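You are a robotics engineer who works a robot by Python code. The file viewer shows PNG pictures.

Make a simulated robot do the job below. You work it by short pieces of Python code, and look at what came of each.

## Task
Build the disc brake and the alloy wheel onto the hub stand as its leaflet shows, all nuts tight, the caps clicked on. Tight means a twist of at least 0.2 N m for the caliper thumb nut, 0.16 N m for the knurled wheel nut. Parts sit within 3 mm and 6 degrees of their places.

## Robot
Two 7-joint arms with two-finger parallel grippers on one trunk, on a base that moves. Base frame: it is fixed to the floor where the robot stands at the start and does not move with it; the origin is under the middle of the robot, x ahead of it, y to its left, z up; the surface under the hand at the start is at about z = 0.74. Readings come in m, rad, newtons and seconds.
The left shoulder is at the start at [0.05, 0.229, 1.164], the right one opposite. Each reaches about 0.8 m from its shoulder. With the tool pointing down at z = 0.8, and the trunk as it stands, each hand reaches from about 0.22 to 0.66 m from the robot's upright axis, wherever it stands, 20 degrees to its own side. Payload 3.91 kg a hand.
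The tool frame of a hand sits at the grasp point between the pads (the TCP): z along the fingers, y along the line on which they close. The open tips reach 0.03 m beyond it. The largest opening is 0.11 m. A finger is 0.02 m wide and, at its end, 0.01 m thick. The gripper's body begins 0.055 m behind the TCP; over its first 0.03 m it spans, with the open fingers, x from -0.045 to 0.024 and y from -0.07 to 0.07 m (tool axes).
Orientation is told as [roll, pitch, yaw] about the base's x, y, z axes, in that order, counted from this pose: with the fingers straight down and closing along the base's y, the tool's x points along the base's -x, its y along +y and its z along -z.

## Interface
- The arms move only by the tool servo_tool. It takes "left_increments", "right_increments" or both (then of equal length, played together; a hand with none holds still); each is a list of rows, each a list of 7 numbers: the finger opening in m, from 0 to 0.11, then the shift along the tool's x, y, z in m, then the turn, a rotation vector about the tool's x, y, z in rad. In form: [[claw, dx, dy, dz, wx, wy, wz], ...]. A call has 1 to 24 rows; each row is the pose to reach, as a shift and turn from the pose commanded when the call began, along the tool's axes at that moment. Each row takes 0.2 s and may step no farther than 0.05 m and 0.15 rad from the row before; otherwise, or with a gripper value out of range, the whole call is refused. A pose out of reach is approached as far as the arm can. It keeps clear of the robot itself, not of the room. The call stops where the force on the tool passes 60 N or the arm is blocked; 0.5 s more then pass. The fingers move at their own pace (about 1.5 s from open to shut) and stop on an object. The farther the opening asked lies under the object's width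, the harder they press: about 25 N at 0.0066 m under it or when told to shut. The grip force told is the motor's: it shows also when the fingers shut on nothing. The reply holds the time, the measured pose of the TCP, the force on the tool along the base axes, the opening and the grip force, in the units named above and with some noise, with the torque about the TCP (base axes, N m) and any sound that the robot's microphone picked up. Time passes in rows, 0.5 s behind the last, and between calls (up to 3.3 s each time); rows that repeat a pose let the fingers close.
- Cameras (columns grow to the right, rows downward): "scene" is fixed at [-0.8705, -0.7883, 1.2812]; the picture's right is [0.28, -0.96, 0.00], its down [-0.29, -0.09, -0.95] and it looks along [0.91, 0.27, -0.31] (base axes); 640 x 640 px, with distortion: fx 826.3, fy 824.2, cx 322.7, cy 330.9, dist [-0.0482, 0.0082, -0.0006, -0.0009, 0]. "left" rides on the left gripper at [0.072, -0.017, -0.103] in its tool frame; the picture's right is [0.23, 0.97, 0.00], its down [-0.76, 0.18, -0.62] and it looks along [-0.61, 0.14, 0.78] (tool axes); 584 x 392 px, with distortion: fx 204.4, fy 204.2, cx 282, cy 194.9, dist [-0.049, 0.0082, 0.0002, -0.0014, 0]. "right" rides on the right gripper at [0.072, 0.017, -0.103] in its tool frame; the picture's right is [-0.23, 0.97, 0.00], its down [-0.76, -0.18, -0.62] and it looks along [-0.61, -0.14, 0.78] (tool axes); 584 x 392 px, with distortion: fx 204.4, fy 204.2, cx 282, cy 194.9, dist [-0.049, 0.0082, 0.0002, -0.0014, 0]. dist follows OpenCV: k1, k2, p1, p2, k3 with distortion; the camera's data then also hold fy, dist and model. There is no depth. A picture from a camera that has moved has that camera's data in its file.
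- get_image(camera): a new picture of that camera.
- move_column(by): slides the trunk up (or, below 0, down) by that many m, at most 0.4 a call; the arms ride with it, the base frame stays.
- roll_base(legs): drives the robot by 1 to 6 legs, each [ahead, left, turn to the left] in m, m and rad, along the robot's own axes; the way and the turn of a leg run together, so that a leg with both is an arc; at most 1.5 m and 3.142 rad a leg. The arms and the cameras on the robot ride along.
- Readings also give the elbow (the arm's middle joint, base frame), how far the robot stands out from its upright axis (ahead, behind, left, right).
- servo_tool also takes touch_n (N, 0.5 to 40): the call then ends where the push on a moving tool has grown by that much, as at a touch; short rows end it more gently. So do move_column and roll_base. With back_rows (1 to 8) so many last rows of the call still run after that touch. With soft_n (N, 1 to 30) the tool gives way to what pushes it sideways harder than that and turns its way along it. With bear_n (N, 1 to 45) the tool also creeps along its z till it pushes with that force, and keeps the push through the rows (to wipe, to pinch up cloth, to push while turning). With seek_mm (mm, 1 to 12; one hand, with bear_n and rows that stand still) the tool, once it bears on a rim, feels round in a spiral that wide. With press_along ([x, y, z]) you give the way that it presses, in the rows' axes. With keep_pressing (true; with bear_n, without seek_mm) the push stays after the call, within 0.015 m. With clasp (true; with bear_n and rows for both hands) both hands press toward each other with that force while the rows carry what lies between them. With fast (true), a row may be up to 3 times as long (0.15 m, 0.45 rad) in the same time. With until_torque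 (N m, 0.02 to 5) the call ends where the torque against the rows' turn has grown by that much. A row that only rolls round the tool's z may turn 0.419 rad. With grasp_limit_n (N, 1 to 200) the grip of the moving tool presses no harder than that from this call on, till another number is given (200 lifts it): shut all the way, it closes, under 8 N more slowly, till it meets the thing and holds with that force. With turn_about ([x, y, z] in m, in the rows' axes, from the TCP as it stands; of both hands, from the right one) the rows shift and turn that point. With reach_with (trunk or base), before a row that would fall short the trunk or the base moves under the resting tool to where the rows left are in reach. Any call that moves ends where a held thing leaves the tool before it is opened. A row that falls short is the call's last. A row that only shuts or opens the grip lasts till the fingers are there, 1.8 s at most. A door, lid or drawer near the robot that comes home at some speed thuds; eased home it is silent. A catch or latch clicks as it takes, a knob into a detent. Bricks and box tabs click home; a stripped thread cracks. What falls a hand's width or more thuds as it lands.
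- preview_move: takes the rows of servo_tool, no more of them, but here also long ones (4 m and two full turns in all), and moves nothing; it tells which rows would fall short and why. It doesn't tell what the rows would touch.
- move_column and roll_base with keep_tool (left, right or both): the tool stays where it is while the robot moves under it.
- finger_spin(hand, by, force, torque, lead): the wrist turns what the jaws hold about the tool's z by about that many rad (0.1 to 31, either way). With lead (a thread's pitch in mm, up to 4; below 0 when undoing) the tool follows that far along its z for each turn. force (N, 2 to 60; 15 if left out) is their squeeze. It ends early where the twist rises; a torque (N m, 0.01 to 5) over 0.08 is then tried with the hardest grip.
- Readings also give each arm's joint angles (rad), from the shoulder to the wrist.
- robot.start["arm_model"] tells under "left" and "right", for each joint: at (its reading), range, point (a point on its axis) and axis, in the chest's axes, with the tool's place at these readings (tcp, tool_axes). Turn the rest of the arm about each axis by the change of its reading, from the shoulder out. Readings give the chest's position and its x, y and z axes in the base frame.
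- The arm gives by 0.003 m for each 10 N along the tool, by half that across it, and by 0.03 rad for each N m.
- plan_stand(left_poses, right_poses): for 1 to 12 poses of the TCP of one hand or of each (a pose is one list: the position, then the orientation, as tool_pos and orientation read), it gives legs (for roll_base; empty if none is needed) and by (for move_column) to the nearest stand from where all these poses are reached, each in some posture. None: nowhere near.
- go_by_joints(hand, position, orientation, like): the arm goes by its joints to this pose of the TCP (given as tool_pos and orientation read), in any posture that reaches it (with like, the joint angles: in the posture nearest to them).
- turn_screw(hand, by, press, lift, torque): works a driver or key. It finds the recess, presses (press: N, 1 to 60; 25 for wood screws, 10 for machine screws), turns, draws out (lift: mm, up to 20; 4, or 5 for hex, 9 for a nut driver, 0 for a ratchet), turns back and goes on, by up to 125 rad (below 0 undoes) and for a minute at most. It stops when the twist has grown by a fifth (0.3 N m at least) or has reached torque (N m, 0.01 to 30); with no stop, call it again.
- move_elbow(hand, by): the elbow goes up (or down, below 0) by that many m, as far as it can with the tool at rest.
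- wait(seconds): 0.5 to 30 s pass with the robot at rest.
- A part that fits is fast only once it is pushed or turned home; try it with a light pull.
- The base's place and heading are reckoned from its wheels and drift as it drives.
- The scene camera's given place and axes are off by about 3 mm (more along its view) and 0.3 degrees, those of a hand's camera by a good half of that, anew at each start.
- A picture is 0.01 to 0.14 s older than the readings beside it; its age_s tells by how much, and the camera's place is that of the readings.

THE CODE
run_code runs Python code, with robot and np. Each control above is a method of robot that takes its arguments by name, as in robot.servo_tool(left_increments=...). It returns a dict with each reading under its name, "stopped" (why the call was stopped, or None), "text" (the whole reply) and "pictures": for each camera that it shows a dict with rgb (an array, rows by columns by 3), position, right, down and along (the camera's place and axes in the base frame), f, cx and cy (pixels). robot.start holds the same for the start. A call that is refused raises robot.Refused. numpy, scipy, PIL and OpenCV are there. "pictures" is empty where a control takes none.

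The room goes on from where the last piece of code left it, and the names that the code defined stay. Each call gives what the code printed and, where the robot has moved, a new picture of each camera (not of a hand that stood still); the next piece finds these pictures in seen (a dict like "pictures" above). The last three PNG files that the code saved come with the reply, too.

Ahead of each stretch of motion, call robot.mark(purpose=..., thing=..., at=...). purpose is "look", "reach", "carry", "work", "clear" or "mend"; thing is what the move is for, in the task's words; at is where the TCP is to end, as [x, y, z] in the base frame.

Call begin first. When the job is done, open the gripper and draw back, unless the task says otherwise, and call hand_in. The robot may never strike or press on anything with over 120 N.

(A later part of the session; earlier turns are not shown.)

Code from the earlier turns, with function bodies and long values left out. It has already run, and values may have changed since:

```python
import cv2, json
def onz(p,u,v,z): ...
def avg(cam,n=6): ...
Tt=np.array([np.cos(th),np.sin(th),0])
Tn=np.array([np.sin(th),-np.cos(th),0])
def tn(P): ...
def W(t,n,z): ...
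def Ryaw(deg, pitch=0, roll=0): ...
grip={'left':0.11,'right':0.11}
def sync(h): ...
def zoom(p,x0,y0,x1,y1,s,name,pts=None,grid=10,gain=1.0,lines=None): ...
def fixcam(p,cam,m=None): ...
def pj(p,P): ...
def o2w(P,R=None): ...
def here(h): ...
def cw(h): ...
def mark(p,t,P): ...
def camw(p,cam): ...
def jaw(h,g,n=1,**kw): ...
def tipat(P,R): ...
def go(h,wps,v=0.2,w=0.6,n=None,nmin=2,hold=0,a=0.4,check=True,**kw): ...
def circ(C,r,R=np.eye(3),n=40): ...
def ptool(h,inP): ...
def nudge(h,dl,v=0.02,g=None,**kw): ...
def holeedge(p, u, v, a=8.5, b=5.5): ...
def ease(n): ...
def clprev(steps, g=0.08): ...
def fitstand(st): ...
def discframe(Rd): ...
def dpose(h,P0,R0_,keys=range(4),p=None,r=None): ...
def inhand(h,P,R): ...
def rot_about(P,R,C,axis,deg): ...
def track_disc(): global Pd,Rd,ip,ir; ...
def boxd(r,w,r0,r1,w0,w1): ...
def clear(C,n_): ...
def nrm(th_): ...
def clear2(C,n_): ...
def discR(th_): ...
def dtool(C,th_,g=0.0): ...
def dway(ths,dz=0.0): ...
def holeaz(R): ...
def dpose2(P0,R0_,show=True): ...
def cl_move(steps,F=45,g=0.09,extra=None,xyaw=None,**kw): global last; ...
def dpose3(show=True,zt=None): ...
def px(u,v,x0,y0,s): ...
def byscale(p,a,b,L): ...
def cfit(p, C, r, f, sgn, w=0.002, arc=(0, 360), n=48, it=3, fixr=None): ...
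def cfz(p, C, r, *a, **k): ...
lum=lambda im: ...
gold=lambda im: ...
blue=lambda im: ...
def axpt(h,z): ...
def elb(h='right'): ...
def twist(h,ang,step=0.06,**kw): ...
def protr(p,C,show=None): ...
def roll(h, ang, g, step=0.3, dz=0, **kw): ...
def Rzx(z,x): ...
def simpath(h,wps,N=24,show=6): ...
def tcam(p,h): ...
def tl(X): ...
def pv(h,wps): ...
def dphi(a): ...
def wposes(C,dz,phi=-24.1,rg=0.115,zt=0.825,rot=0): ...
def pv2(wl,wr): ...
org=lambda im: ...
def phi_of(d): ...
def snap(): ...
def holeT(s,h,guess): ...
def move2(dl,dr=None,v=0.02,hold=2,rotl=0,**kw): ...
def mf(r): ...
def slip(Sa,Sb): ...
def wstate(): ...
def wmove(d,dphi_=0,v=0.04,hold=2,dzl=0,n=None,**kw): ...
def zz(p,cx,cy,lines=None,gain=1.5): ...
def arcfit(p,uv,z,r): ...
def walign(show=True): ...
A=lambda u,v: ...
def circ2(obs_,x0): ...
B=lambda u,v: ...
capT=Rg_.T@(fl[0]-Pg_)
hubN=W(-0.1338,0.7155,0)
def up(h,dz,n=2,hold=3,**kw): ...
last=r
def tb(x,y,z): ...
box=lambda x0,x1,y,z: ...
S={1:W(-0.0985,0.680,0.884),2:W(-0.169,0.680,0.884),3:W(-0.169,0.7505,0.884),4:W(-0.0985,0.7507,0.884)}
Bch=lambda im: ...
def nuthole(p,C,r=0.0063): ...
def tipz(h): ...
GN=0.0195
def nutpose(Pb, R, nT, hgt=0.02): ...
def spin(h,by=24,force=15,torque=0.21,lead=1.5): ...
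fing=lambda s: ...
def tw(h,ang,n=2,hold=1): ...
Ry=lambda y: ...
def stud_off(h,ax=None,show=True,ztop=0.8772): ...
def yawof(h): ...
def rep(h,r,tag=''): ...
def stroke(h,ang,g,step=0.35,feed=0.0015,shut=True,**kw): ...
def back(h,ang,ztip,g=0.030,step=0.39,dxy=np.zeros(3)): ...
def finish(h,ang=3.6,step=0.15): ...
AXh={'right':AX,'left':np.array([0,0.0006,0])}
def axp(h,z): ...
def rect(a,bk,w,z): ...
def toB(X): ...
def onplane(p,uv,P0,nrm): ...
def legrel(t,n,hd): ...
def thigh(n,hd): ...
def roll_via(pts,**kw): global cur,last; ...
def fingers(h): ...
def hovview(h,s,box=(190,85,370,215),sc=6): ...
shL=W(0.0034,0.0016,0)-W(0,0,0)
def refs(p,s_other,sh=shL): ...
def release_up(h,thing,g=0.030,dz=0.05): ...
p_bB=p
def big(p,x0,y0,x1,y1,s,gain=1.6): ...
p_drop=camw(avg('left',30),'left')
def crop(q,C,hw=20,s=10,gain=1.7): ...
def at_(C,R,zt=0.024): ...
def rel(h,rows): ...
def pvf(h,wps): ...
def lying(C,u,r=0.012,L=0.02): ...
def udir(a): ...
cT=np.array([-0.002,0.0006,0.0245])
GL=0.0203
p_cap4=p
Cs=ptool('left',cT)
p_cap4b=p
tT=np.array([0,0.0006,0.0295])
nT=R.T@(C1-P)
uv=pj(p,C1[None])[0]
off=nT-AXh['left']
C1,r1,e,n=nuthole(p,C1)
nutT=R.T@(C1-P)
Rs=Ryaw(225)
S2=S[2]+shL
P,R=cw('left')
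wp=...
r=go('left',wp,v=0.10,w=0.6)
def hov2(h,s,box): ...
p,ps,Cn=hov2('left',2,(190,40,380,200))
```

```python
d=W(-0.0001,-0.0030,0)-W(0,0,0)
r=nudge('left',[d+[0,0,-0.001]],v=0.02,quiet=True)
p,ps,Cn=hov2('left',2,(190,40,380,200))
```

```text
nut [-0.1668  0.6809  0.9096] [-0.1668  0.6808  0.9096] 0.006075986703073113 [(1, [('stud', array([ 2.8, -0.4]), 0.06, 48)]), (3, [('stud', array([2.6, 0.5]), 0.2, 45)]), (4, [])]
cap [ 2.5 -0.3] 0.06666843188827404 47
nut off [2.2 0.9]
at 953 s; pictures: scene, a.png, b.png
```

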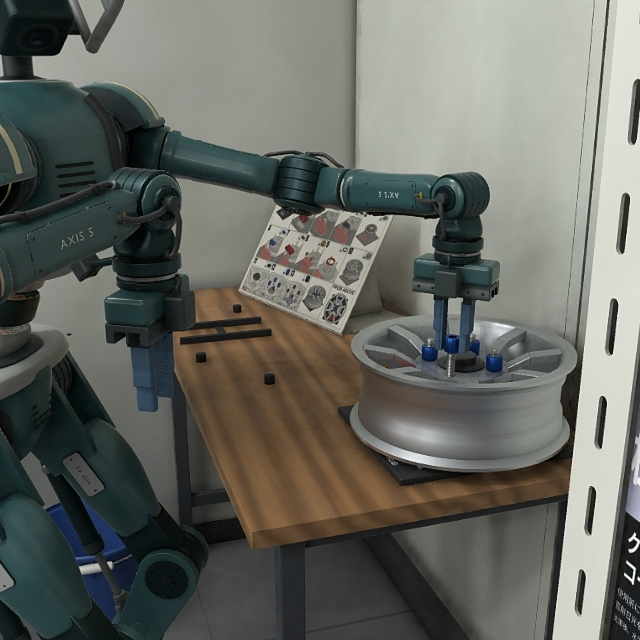

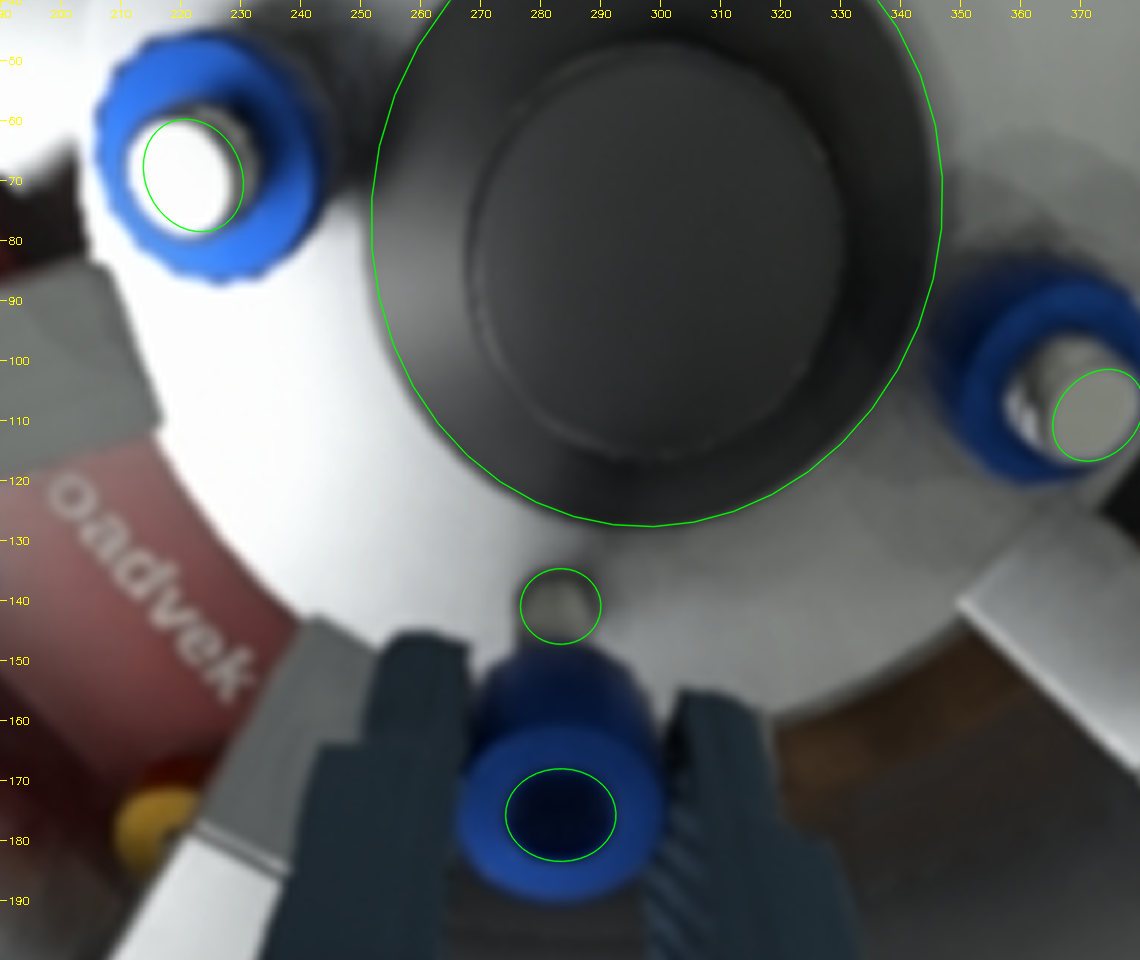

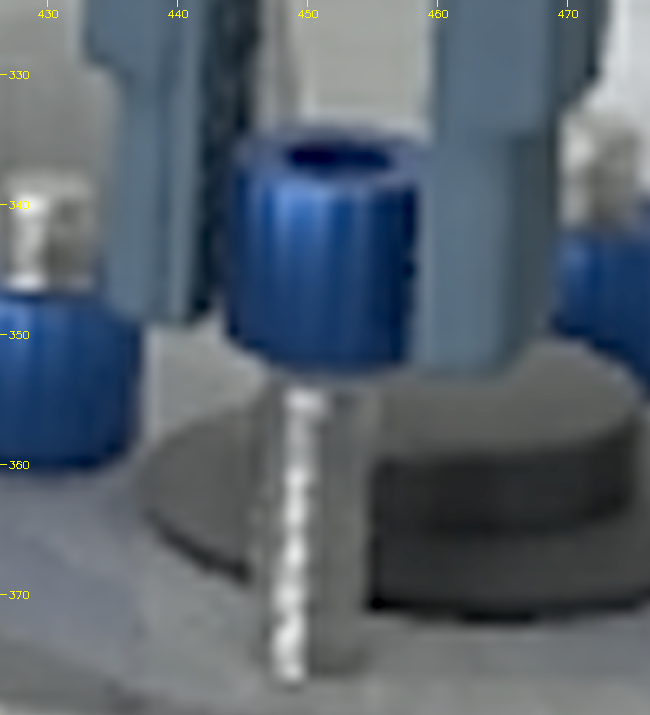

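```python
d=W(0.0004,-0.0006,0)-W(0,0,0)
r=nudge('left',[d+[0,0,-0.003],d+[0,0,-0.039]],v=0.025,touch_n=4)
print('nut bottom',tn(ptool('left',nutT))-[0,0,0.02])
ps=fixcam(avg('scene',8),'scene');uv=pj(ps,S[2][None])[0]
zoom(ps,uv[0]-25,uv[1]-20,uv[0]+25,uv[1]+35,13,'b.png',gain=1.4,lines=[circ(S[2]-[0,0,0.0115],0.012),circ(S[2]-[0,0,0.0315],0.012)]);
```

```text
left tnz [-0.1653  0.6823  0.8909] rpy [  -0.2    0.2 -135.1] err mm [0. 0. 0.] F [-3.   0.6 -2.3] T [-0.04 -0.12 -0.02] w 0.0238 12.3
  > left joints allow a turn about the tool's z of: [4.887, -1.047]
  > stops so far: 3
  > stopped in row 9 (left hand): the force on the tool changed by as much as was asked; the commanded pose now lies on the row's line, as far along as the tool got
STOPPED stopped in row 9 (left hand): the force on the tool changed by as much as was asked; the commanded pose now lies on the row's line, as far along as the tool got
nut bottom [-0.1659  0.6825  0.8585]
at 955 s; pictures: scene, left, b.png
```

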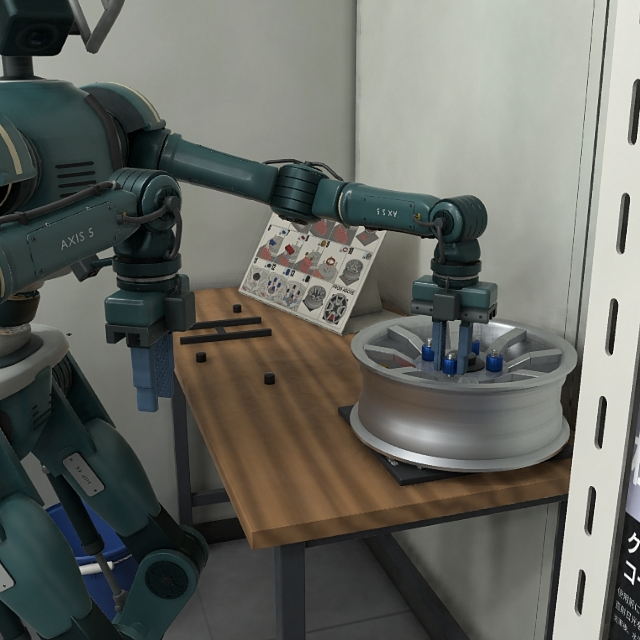

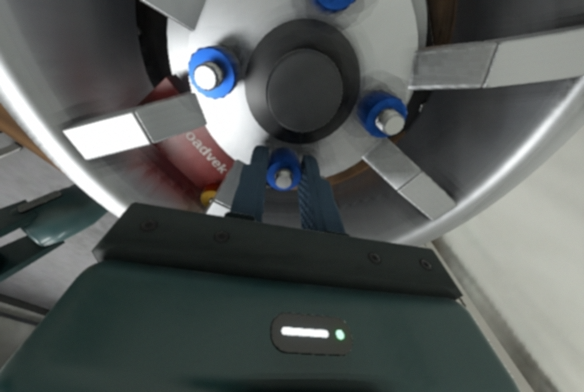

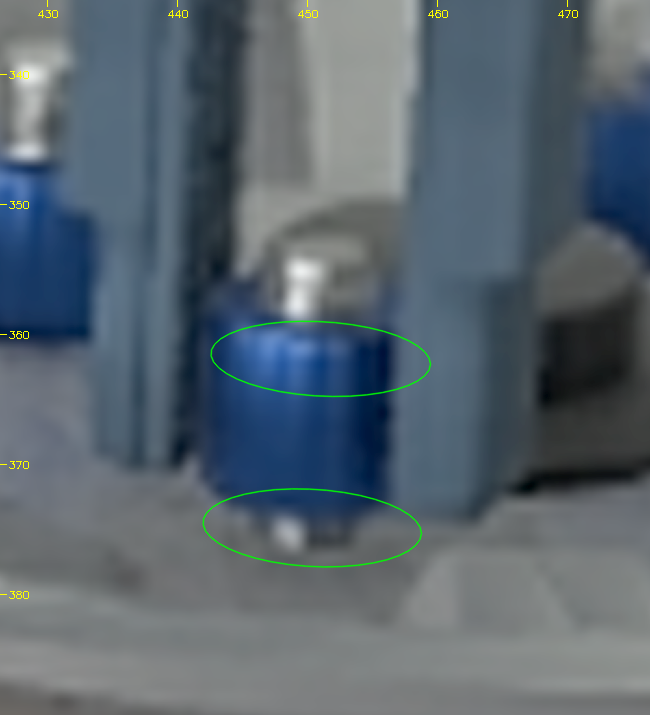

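```python
mark('work','knurled wheel nut',here('left')[0]-[0,0,0.001])
z0=tipz('left');print(z0)
r=stroke('left',4.3,GL,feed=0,bear_n=3,shut=False)
ps=fixcam(avg('scene',8),'scene');uv=pj(ps,S[2][None])[0]
zoom(ps,uv[0]-25,uv[1]-20,uv[0]+25,uv[1]+35,13,'b.png',gain=1.4,lines=[circ(S[2]-[0,0,0.0115],0.012),circ(S[2]-[0,0,0.0315],0.012)]);
p=camw(avg('left',6),'left');Cn=ptool('left',nutT)
zoom(p,235,125,335,215,9,'a.png',lines=[circ(Cn,0.012),circ(Cn-[0,0,0.02],0.012),circ(np.r_[Cn[:2],0.884],0.005)],gain=1.2);
```

```text
0.8614144128994178
stroke yaw -21.2 tn [-0.1643  0.6802] tips 0.86 Tz 0.03 F [-2.4, -0.8, 2.2] w 0.0238 11.8 elb z 1.108 ["left joints allow a turn about the tool's z of: [0.524, -5.411]"]
at 958 s; pictures: scene, left, b.png, a.png
```

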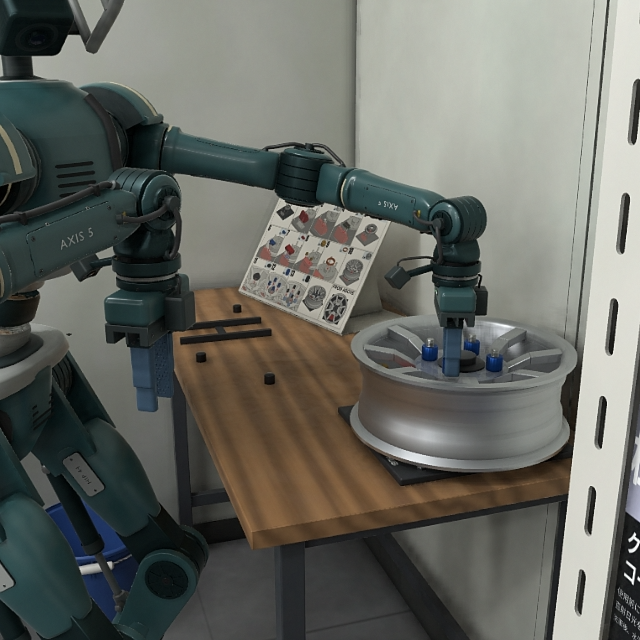

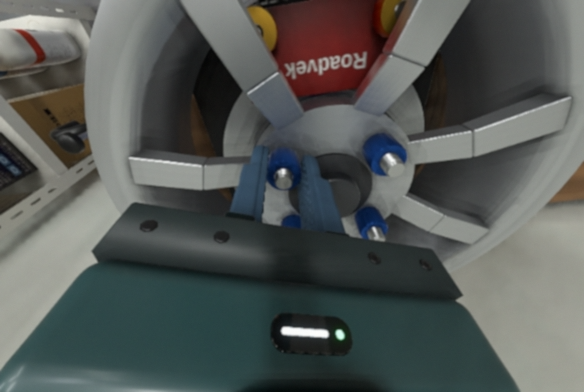

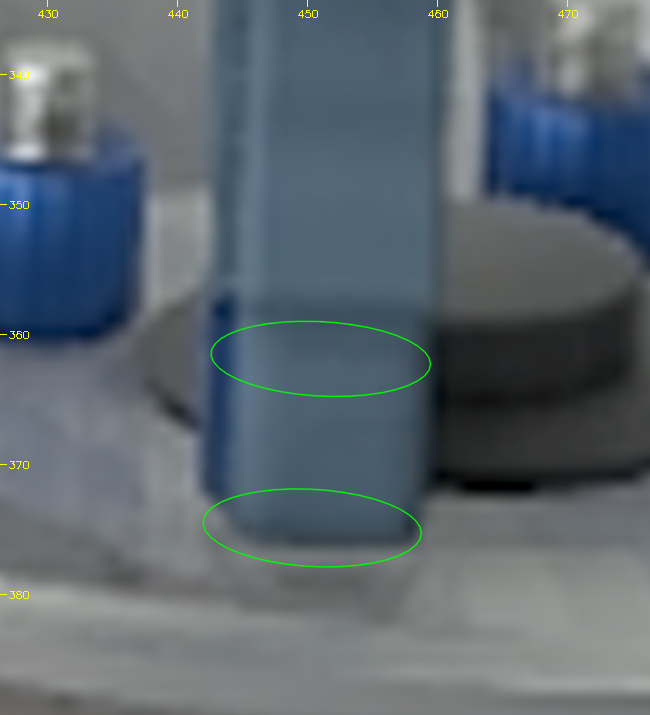

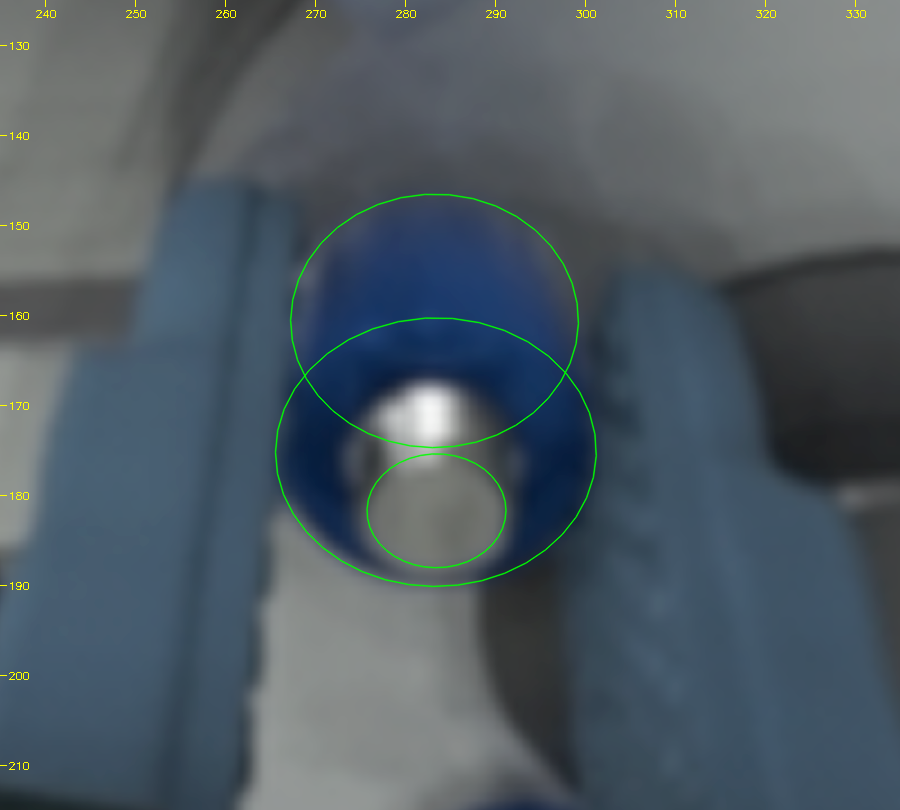

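```python
print(last['clock'],yawof('left'),tipz('left'),grip)
r=back('left',4.3,0.8660,dxy=o2w(np.array([-0.0010,-0.0003,0]))-o2w(np.zeros(3)))
p,A_,C_=stud_off('left',ax=AXh['left'],ztop=0.8768)
```

```text
955.0 -21.193310670302623 0.8600000136267447 {'left': 0.0203, 'right': 0.03}
back yaw -134.7 tn [-0.1659  0.682 ] tips 0.8654 Tz 0.01 F [0.6, -0.6, -0.1] w 0.0296 0.1 elb z 1.089 ["left joints allow a turn about the tool's z of: [4.887, -1.047]"]
axis [-0.1663  0.6824  0.884 ] nut [-0.1664  0.6821  0.8768] 0.379 45 tips 0.8654
at 962 s; pictures: scene, left, a.png
```

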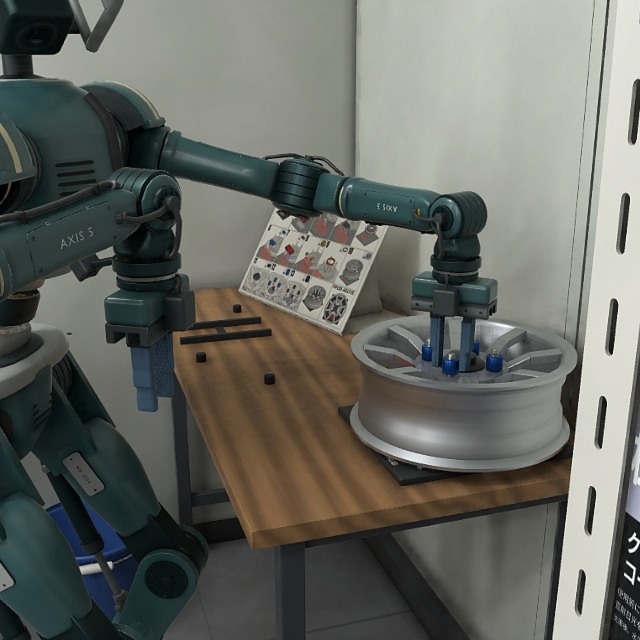

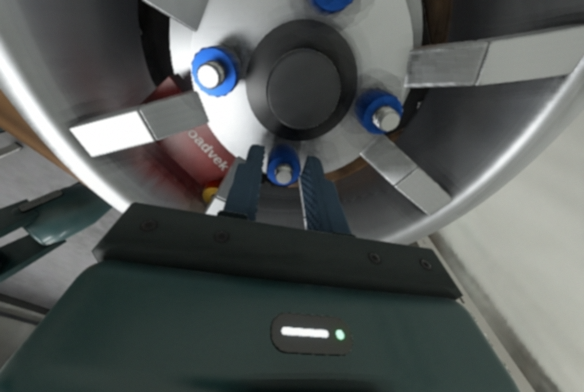

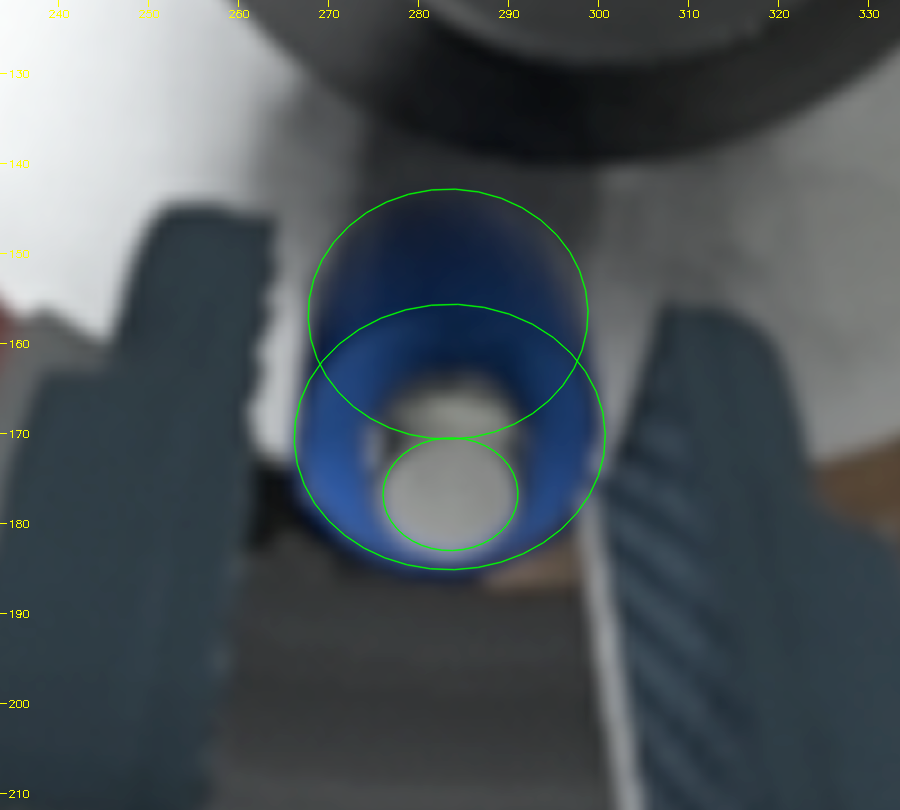

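```python
seated=False
for k in range(3):
    r=stroke('left',4.3,GN,until_torque=0.13)
    if r['stopped'] or r['left_torque'][2]>0.1: seated=True;break
    r=back('left',4.3,0.8650)
p,A_,C_=stud_off('left',ax=AXh['left'],ztop=0.8732)
if not seated and np.linalg.norm((A_-C_)[:2])<0.002: r=finish('left')
```

```text
stroke yaw -21.3 tn [-0.1656  0.681 ] tips 0.8656 Tz 0.0 F [-0.2, 0.6, 0.0] w 0.0239 14.9 elb z 1.117 ["left joints allow a turn about the tool's z of: [0.524, -5.411]"]
back yaw -134.8 tn [-0.1649  0.6829] tips 0.8645 Tz 0.0 F [0.4, 0.2, 0.0] w 0.0301 0.1 elb z 1.094 ["left joints allow a turn about the tool's z of: [4.887, -1.047]"]
stroke yaw -21.6 tn [-0.1649  0.6801] tips 0.8626 Tz 0.07 F [-3.0, -1.2, -0.6] w 0.024 16.5 elb z 1.117 ["left joints allow a turn about the tool's z of: [0.524, -5.411]"]
back yaw -134.7 tn [-0.1655  0.6809] tips 0.8649 Tz -0.04 F [-0.4, 0.5, 0.3] w 0.0302 0.0 elb z 1.094 ["left joints allow a turn about the tool's z of: [4.887, -1.047]"]
stroke yaw -21.5 tn [-0.1659  0.6805] tips 0.8637 Tz -0.02 F [-0.9, -1.6, 0.6] w 0.0241 14.6 elb z 1.114 ["left joints allow a turn about the tool's z of: [0.524, -5.411]"]
back yaw -134.6 tn [-0.1656  0.682 ] tips 0.8643 Tz -0.01 F [-0.4, 0.3, -0.1] w 0.0303 0.1 elb z 1.095 ["left joints allow a turn about the tool's z of: [4.887, -1.047]"]
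axis [-0.166   0.6824  0.884 ] nut [-0.1655  0.6821  0.8732] 0.642 44 tips 0.8643
stroke yaw 142.2 tn [-0.1658  0.6806] tips 0.8653 Tz -0.17 F [1.3, -1.0, 0.0] w 0.0236 25.4 elb z 1.104 ["left joints allow a turn about the tool's z of: [3.491, -2.443]", 'stopped in row 11 (left hand): the torque grew by the amount asked; the commanded pose is now the measured one']
yaw 136.32 Tz 0.33 F [-2.2, -0.5, 0.6] w 0.0236 []
at 990 s; pictures: scene, left, a.png
```

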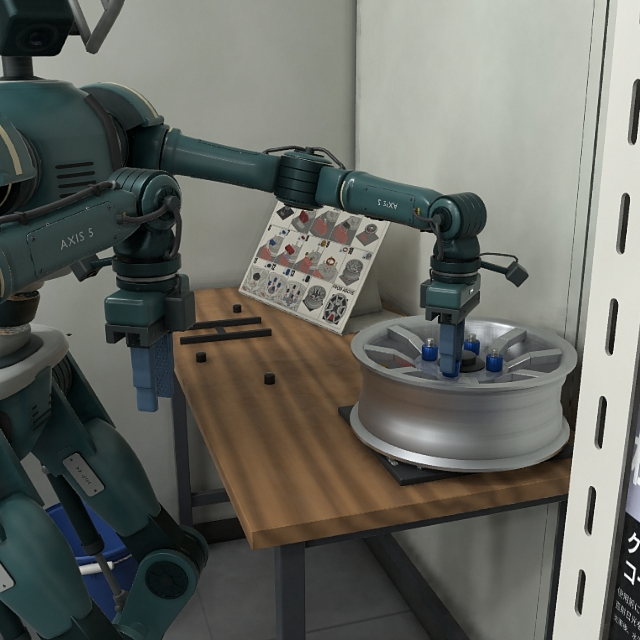

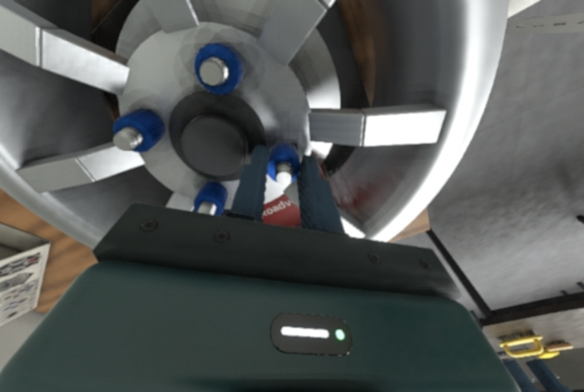

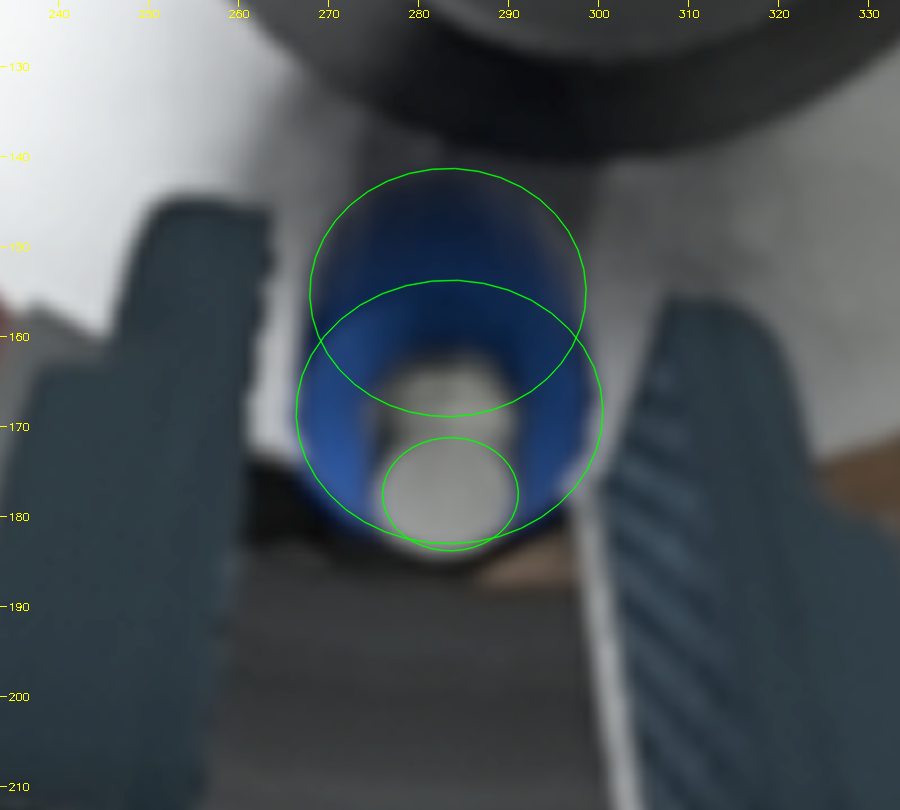

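```python
ps=fixcam(avg('scene',10),'scene')
def capfit(p,C0,r0=0.0093,h0=0.015,fix=False,win=30):
    # silhouette fit of a dark upright cylinder standing on the table
    from scipy.optimize import minimize
    uv=pj(p,np.r_[C0[:2],0.7475][None])[0];x0,y0=int(uv[0])-win,int(uv[1])-win
    im=p['rgb'][max(y0,0):y0+2*win,max(x0,0):x0+2*win].astype(float);x0=max(x0,0);y0=max(y0,0)
    c=(im[...,0]-im[...,2])/(im.sum(2)/3+25);bg=np.percentile(c,70);fg=np.percentile(c,2);m=np.clip((bg-c)/(bg-fg),0,1)
    def rend(x):
        C=np.r_[x[:2]*1e-3+C0[:2],0.74];r,h=(r0,h0) if fix else (x[2]*1e-3,x[3]*1e-3)
        pts=np.vstack([pj(p,np.array(circ(C,r))),pj(p,np.array(circ(C+[0,0,h],r)))]);pts=((pts-[x0,y0]+0.5)*6-0.5)
        o=np.zeros((m.shape[0]*6,m.shape[1]*6),np.uint8);cv2.fillConvexPoly(o,np.round(cv2.convexHull(pts.astype(np.float32))*16).astype(np.int32),255,cv2.LINE_AA,4)
        return cv2.GaussianBlur(cv2.resize(o.astype(np.float32)/255,m.shape[::-1],interpolation=cv2.INTER_AREA),(0,0),1.2)
    f=lambda x:np.sum((rend(x)-np.clip((m-0.15)/0.7,0,1))**2)
    x=np.array([0,0,r0*1e3,h0*1e3]);x=x[:2] if fix else x
    s=minimize(f,x,method='Nelder-Mead',options=dict(initial_simplex=np.vstack([x,x+2*np.eye(len(x))]),xatol=0.02,fatol=0.01))
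    return np.r_[s.x[:2]*1e-3+C0[:2],0.74],np.round(s.x[2:],2),round(s.fun,1)
for nm,q,uv in (('cap3',p_bB,(124.5,133.5)),('cap3',p_drop,(160,131)),('cap4',p_cap4,(286,51)),('cap4',p_cap4b,(289,36)),('cap3',p_cap4b,(421,236))):
    C0=onz(q,*uv,0.7475);C,rh,e=capfit(q,C0,win=24);print(nm,tn(C),rh,e,tn(capfit(q,C0,fix=True,win=24)[0]))
for nm,uv in (('cap1',(269.5,379)),('cap2',(201,357)),('cap3',(236.5,309))):
    C0=onz(ps,*uv,0.7475);C,rh,e=capfit(ps,C0,win=11);print(nm,tn(C),rh,e)
print('leaflet bottom',tn(onz(ps,343,336,0.74)),tn(onz(ps,239,292,0.74)),tn(onz(p_cap4b,434,101,0.74)),tn(onz(p_cap4b,560,390,0.74)))
zoom(ps,220,170,410,345,5,'a.png');
```

```text
cap3 [0.614  0.5348 0.74  ] [ 8.27 15.03] 13.5 [0.6141 0.5348 0.74  ]
cap3 [0.6142 0.5362 0.74  ] [ 8.39 13.43] 8.1 [0.6138 0.5356 0.74  ]
cap4 [0.7973 0.3998 0.74  ] [ 8.03 15.38] 356.1 [0.7984 0.4    0.74  ]
cap4 [0.7973 0.3988 0.74  ] [ 8.89 30.07] 211.7 [0.812  0.3987 0.74  ]
cap3 [0.606  0.5201 0.74  ] [ 9.96 26.08] 182.5 [0.6071 0.53   0.74  ]
cap1 [0.1657 0.4952 0.74  ] [ 7.66 14.84] 2.6
cap2 [0.3147 0.3982 0.74  ] [ 7.03 15.35] 2.5
cap3 [0.6166 0.5348 0.74  ] [ 6.52 14.33] 21.9
leaflet bottom [0.3646 0.7044 0.74  ] [0.7704 0.5747 0.74  ] [0.7795 0.5773 0.74  ] [0.5171 0.6636 0.74  ]
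at 990 s; pictures: a.png
```

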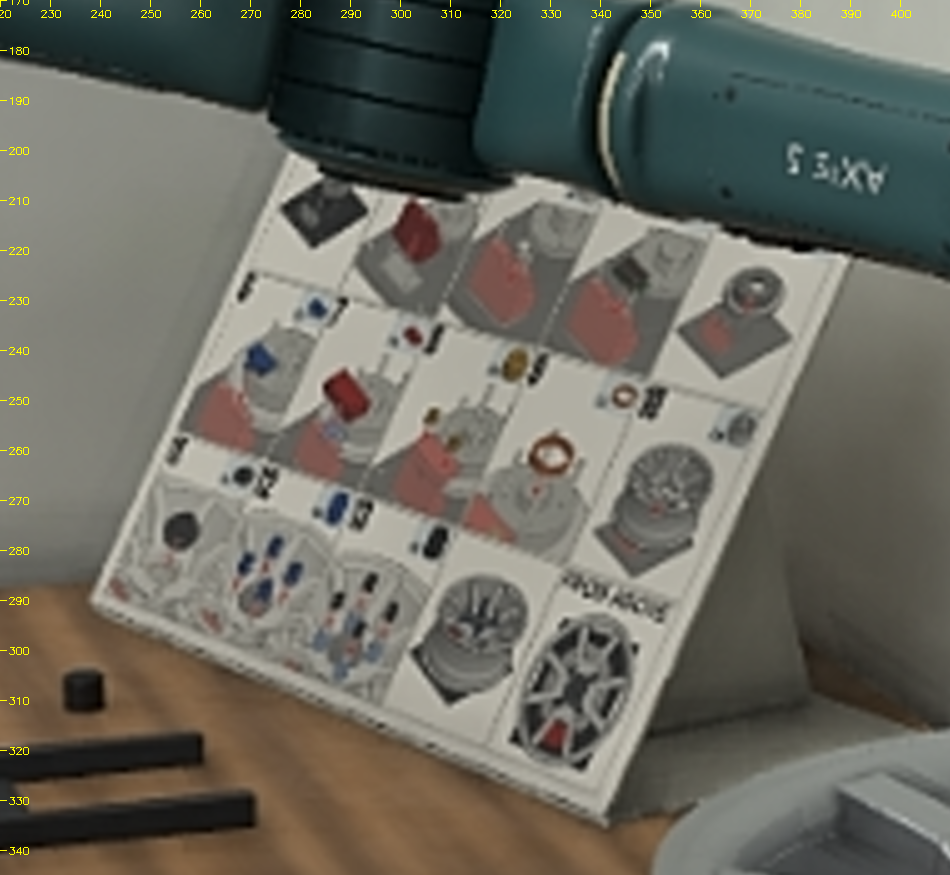

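```python
sync('left');P,R=cw('left');up0=(P+[0,0,0.05],R,0.03)
caps={1:W(0.1655,0.4945,0.74),2:W(0.314,0.3975,0.74),3:W(0.614,0.535,0.74),4:W(0.7975,0.400,0.74)}
def T_(C,z,R): return (tipat(np.r_[C[:2],z],R),R,0.03)
for y in (30,60,90): print('cap1',y,pvf('left',[up0,T_(W(0.08,0.55,0),0.92,Ryaw((y+136)/2)),T_(caps[1],0.82,Ryaw(y)),T_(caps[1],0.744,Ryaw(y)),T_(caps[1],0.90,Ryaw(y)),T_(S[4],0.92,Ryaw(45)),T_(S[4],0.875,Ryaw(45))])[:150])
for y,pt in ((20,0),(60,0),(100,0),(30,-12),(60,-12)):
    print('cap2',y,pt,pvf('left',[up0,T_(W(0.2,0.52,0),0.90,Ryaw(70)),T_(W(0.29,0.44,0),0.80,Ryaw(y,pt)),T_(caps[2],0.775,Ryaw(y,pt)),T_(caps[2],0.744,Ryaw(y,pt))])[:200])
for y in (45,70): print('cap3',y,pvf('left',[up0,T_(W(0.3,0.52,0),0.90,Ryaw(80)),T_(caps[3],0.80,Ryaw(y)),T_(caps[3],0.744,Ryaw(y))])[:150])
for pt in (12,15,20): print('cap4',pt,pvf('left',[up0,T_(W(0.3,0.52,0),0.90,Ryaw(80)),T_(caps[4],0.80,Ryaw(78,pt)),T_(caps[4],0.744,Ryaw(78,pt)),T_(W(0.3,0.52,0),0.90,Ryaw(20,pt)),T_(S[3],0.92,Ryaw(-25,pt)),T_(S[3],0.875,Ryaw(-25,pt))])[:200])
```

```text
cap1 30 ok
cap1 60 ok
cap1 90 ok
cap2 20 0 ok
cap2 60 0 ok
cap2 100 0 ok
cap2 30 -12 ok
cap2 60 -12 ok
cap3 45 ok
cap3 70 ok
cap4 12 ok
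cap4 15 ok
cap4 20 left hand would fall short: row 5, 6 (row 5: joint 4 at its end (1 is at the shoulder); short by 0.044 m and 0.087 rad; another posture of the arm reaches the last pose; with reach_with the robot look
at 990 s; pictures: scene
```

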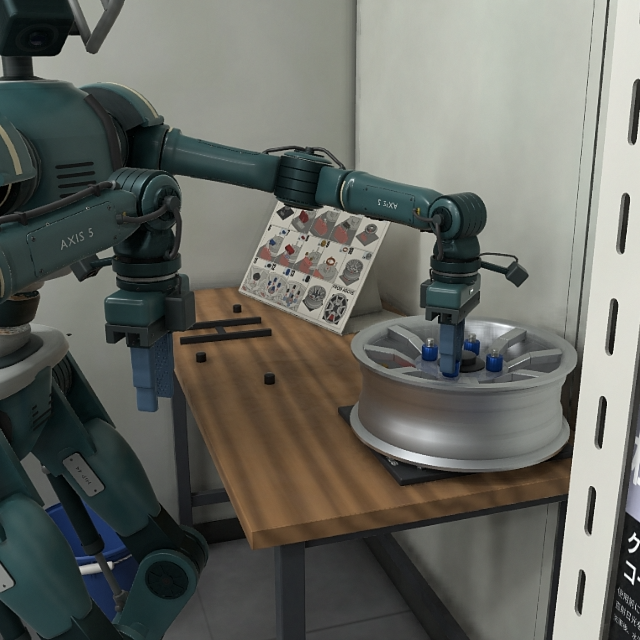

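```python
w0=release_up('left','knurled wheel nut')
go('left',[w0],v=0.12,a=0,check=False,quiet=True)
RK=Ryaw(65);GK=0.030
mark('reach','nut cap',tipat(caps[1]+[0,0,0.004],RK))
r=go('left',[T_(W(0.06,0.56,0),0.915,Ryaw(95)),T_(W(0.15,0.505,0),0.86,Ryaw(70)),T_(caps[1],0.81,RK),T_(caps[1],0.775,RK)],v=0.18,w=0.7)
def capview(C0,h='left'):
    p=camw(avg(h,8),h)
    C,rh,e=capfit(p,C0,win=24);print('cap',tn(C),rh,e,'axis',tn(axp(h,0.75)),'tips',round(tipz(h),4))
    uv=pj(p,(C+[0,0,0.0075])[None])[0]
    zoom(p,uv[0]-40,uv[1]-35,uv[0]+40,uv[1]+35,11,'a.png',lines=[circ(C,rh[0]*1e-3),circ(C+[0,0,rh[1]*1e-3],rh[0]*1e-3)],gain=1.8);return p,C
p,C=capview(caps[1])
```

```text
left tnz [0.1653 0.494  0.8034] rpy [ 0.3 -0.  65. ] err mm [-0.2 -0.5 -1.1] F [ 0.1  0.1 -0.9] T [ 0.04 -0.01 -0.01] w 0.0305 0.0
  > left joints allow a turn about the tool's z of: [2.443, -3.491]
  > stops so far: 3
cap [0.168 0.496 0.74 ] [7.42 5.59] 206.7 axis [0.1657 0.4932 0.75  ] tips 0.7739
at 995 s; pictures: scene, left, a.png
```

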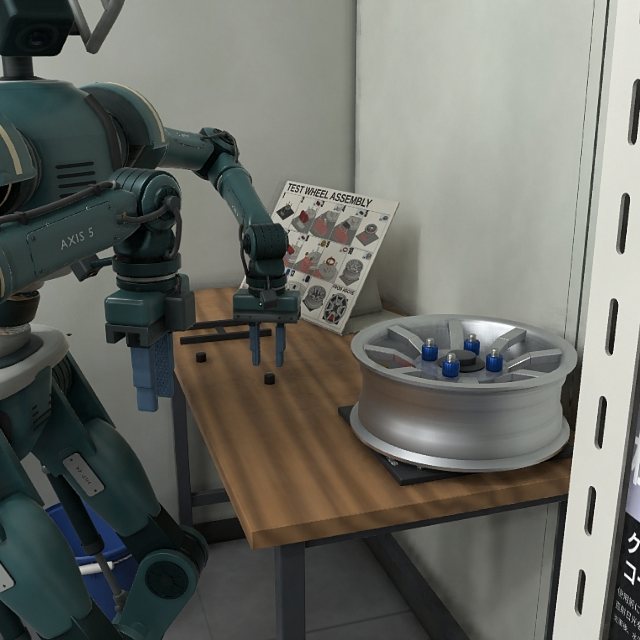

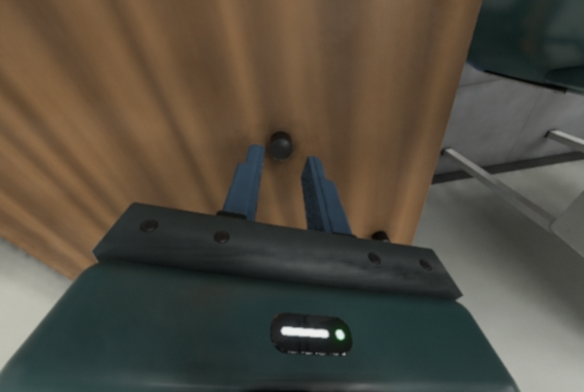

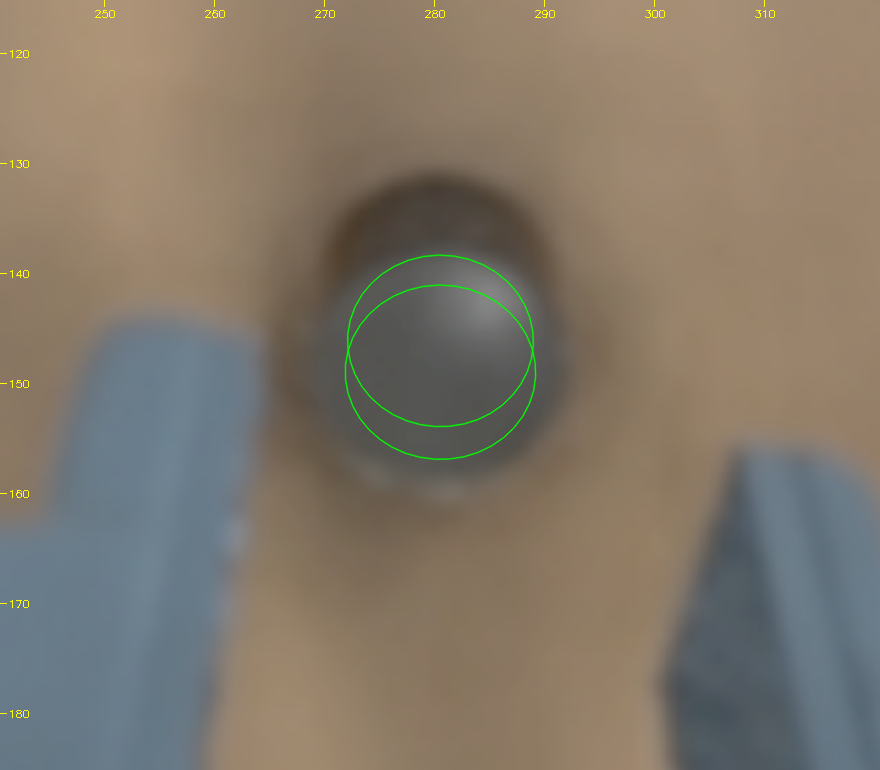

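```python
Rch=lambda im:im[...,0]
def caploc(p,C0,ztop=0.755,zb=0.74,r=0.0093,f=Rch,show=True):
    v=C0-p['position'];a=np.degrees(np.arctan2(v@Tn,v@Tt))
    Ct=np.r_[C0[:2],ztop];Cb=np.r_[C0[:2],zb]
    for w in (0.004,0.002):
        Ct,_,e1,n1=cfit(p,Ct,r,f,+1,w=w,arc=(a-85,a+85),fixr=r)
        Cb,_,e2,n2=cfit(p,Cb,r,f,+1,w=w,arc=(a+95,a+265),fixr=r)
    _,rt,_,_=cfit(p,Ct,r,f,+1,w=0.002,arc=(a-95,a+95))
    C=(Ct+Cb)/2;print('top',tn(Ct),round(e1,2),n1,'bottom',tn(Cb),round(e2,2),n2,'r',round(rt,4))
    if show:
        uv=pj(p,C[None])[0]
        zoom(p,uv[0]-40,uv[1]-35,uv[0]+40,uv[1]+35,11,'a.png',lines=[circ(np.r_[C[:2],zb],r),circ(np.r_[C[:2],ztop],r)],gain=1.8)
    return C
C=caploc(p,onz(p,280.3,145.5,0.7475));print(tn(C),tn(axp('left',0.75)))
```

```text
top [0.1632 0.4948 0.755 ] 0.13 45 bottom [0.1633 0.4951 0.74  ] 0.07 48 r 0.0097
[0.1632 0.4949 0.7475] [0.1657 0.4932 0.75  ]
at 995 s; pictures: a.png
```

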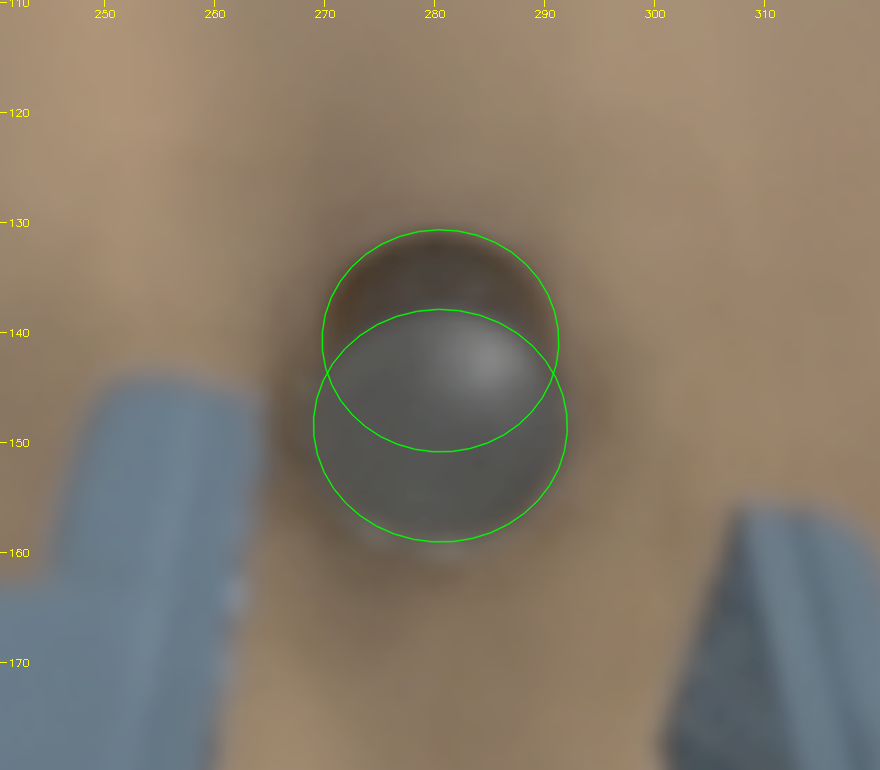

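```python
GP=0.0148
def pickcap(C,ztip=0.7436,zg=0.749):
    global capT,capU
    h='left';P,R=here(h)
    gT=AXh[h]+np.array([0,0,0.0295-(zg-ztip)/abs(R[2,2])])
    d=np.r_[C[:2],zg]-ptool(h,gT)
    nudge(h,[np.array([d[0],d[1],d[2]*0.5]),d],v=0.06,quiet=True)
    p=camw(avg(h,6),h);C=caploc(p,C,show=False);off=np.r_[C[:2],zg]-ptool(h,gT);print('off',np.round(tn(off+W(0,0,0))-tn(W(0,0,0)),4),'tips',round(tipz(h),4))
    assert np.linalg.norm(off[:2])<0.005
    if np.linalg.norm(off[:2])>0.0015: nudge(h,[np.r_[off[:2]*0.85,0]],v=0.02,g=0.026,quiet=True)
    r=jaw(h,GP,3)
    p=camw(avg(h,8),h);C=caploc(p,C);P,R=here(h);capT=R.T@(np.r_[C[:2],0.755]-P);capU=R.T@np.array([0,0,1.]);print('top in tool',np.round(capT,4),np.round(capU,3))
    return r,p
r,p=pickcap(C)
```

```text
top [0.1619 0.4951 0.755 ] 0.14 46 bottom [0.1626 0.4955 0.74  ] 0.05 48 r 0.0098
off [ 0.0005 -0.      0.0004] tips 0.7432
left tnz [0.1615 0.4959 0.7727] rpy [ 0.1  0.  65. ] err mm [-1.6 -0.1 -1.5] F [ 0.6 -0.5  0.7] T [-0.01  0.01 -0.01] w 0.019 14.1
  > left_mean force: [0.18, 0.22, -0.04]
  > right_mean force: [0.05, 0.01, -0.15]
  > left joints allow a turn about the tool's z of: [2.618, -3.491]
  > stops so far: 3
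top [0.1617 0.4957 0.755 ] 0.13 48 bottom [0.1624 0.4962 0.74  ] 0.11 48 r 0.0093
top in tool [-0.0006  0.0002  0.0177] [ 0.     0.002 -1.   ]
at 997 s; pictures: scene, left, a.png
```

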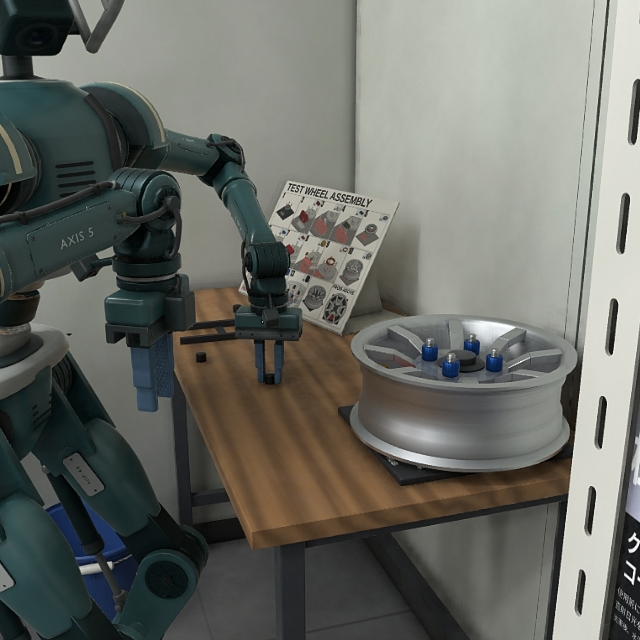

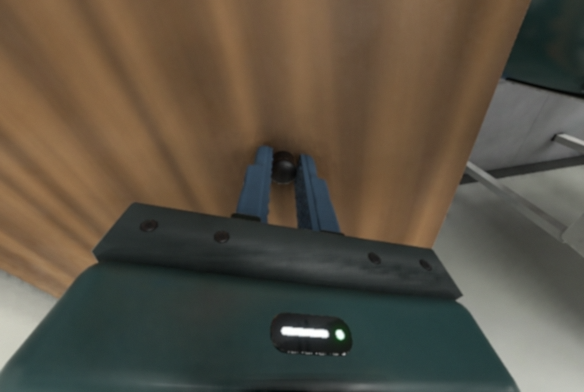

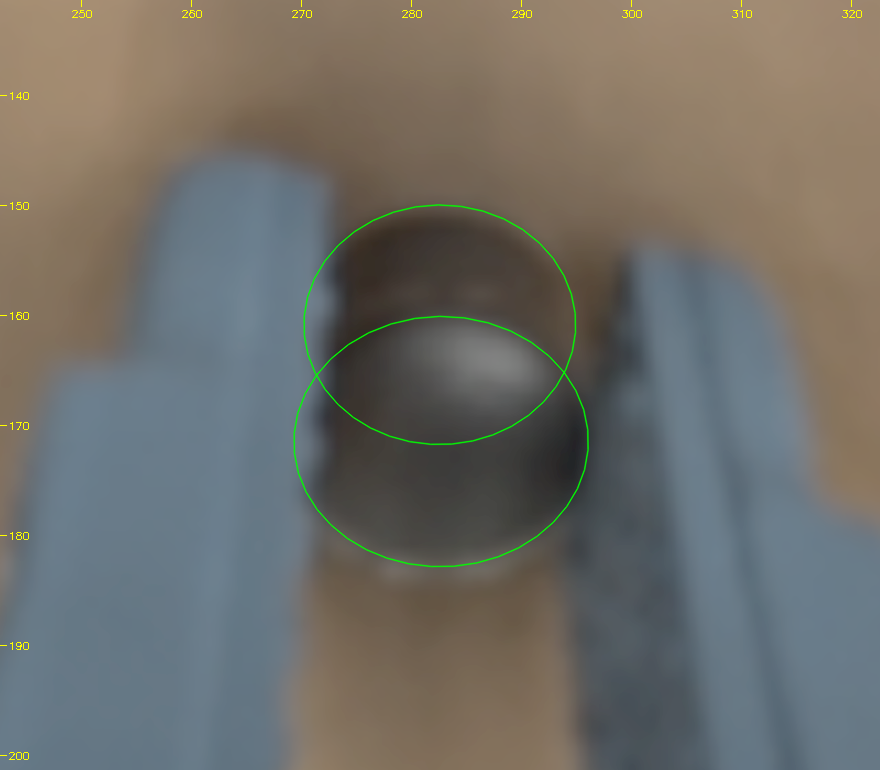

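```python
capT[1]=0.0006
def cappose(Pb,R): return Pb+np.array([0,0,0.015])-R@capT
def capcarry(s,Rs,via):
    Ss=S[s]+W(0.003,0.001,0)-W(0,0,0);P,R=cw('left')
    wp=[(P+[0,0,0.035],R,GP)]+[(cappose(C_,R_),R_,GP) for C_,R_ in via]+[(cappose(Ss+[0,0,0.030],Rs),Rs,GP),(cappose(Ss+[0,0,0.009],Rs),Rs,GP)]
    mark('carry','nut cap',cappose(Ss-[0,0,0.0115],Rs))
    r=go('left',wp,v=0.11,w=0.65);assert not r['stopped'];return r
def caphov(s,box=(190,40,380,200)):
    h='left';p=camw(avg(h,8),h);Cn=ptool(h,capT)-0.015*(here(h)[1]@capU)
    print('bottom',tn(Cn),'cap off',np.round((tn(Cn)-tn(S[s]))[:2]*1000,1),[(k,refs(p,k)) for k in S if k!=s and k not in capped])
    try:
        C1,r1,e,n=cfit(p,W(-0.1308,0.7165,0.8552),0.0353,lum,+1,w=0.004,fixr=0.0353);C1,r2,e2,n=cfit(p,C1,0.0353,lum,+1,w=0.002,fixr=0.0353);_,r3,_,_=cfit(p,C1,0.0353,lum,+1,w=0.002);print('centre',np.round((tn(C1)-tn(hubN))[:2]*1000,1),round(e2,2),n,round(r3,4))
    except Exception as ex: print(ex)
    A=np.r_[Cn[:2],0.]
    L=[circ(Cn,0.0093),circ(ptool(h,capT),0.0093),circ(A+[0,0,0.8725],0.0116),circ(A+[0,0,0.8525],0.0116)]+[circ(A+[0,0,0.884]+S[k]-S[s],0.005) for k in S if k!=s]+[circ(A+[0,0,0.8552]+hubN-np.r_[S[s][:2],0],0.0353)]
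    zoom(p,*box,6,'a.png',lines=L,gain=1.1)
    ps=fixcam(avg('scene',8),'scene');uv=pj(ps,S[s][None])[0]
    zoom(ps,uv[0]-22,uv[1]-25,uv[0]+22,uv[1]+25,14,'b.png',gain=1.5);return p,ps,Cn
capped=[]
r=capcarry(4,Ryaw(45),[(W(0.14,0.52,0.86),Ryaw(60)),(W(0.05,0.61,0.915),Ryaw(52))])
p,ps,Cn=caphov(4)
```

```text
left tnz [-0.0988  0.7495  0.9254] rpy [-0.3 -0.1 44.9] err mm [-2.5 -2.2 -0.3] F [-0.2 -0.3 -0.8] T [-0.   -0.01 -0.02] w 0.019 14.5
  > left joints allow a turn about the tool's z of: [1.571, -4.363]
  > stops so far: 3
bottom [-0.0981  0.7496  0.8927] cap off [ 0.4 -1.1] [(1, [('stud', array([3.7, 0.4]), 0.3, 36)]), (2, [('stud', array([3. , 0.2]), 0.01, 11)]), (3, [('stud', array([3. , 1.6]), 0.25, 48)])]
centre [2.8 0.4] 0.25 47 0.0356
at 1002 s; pictures: scene, left, a.png, b.png
```

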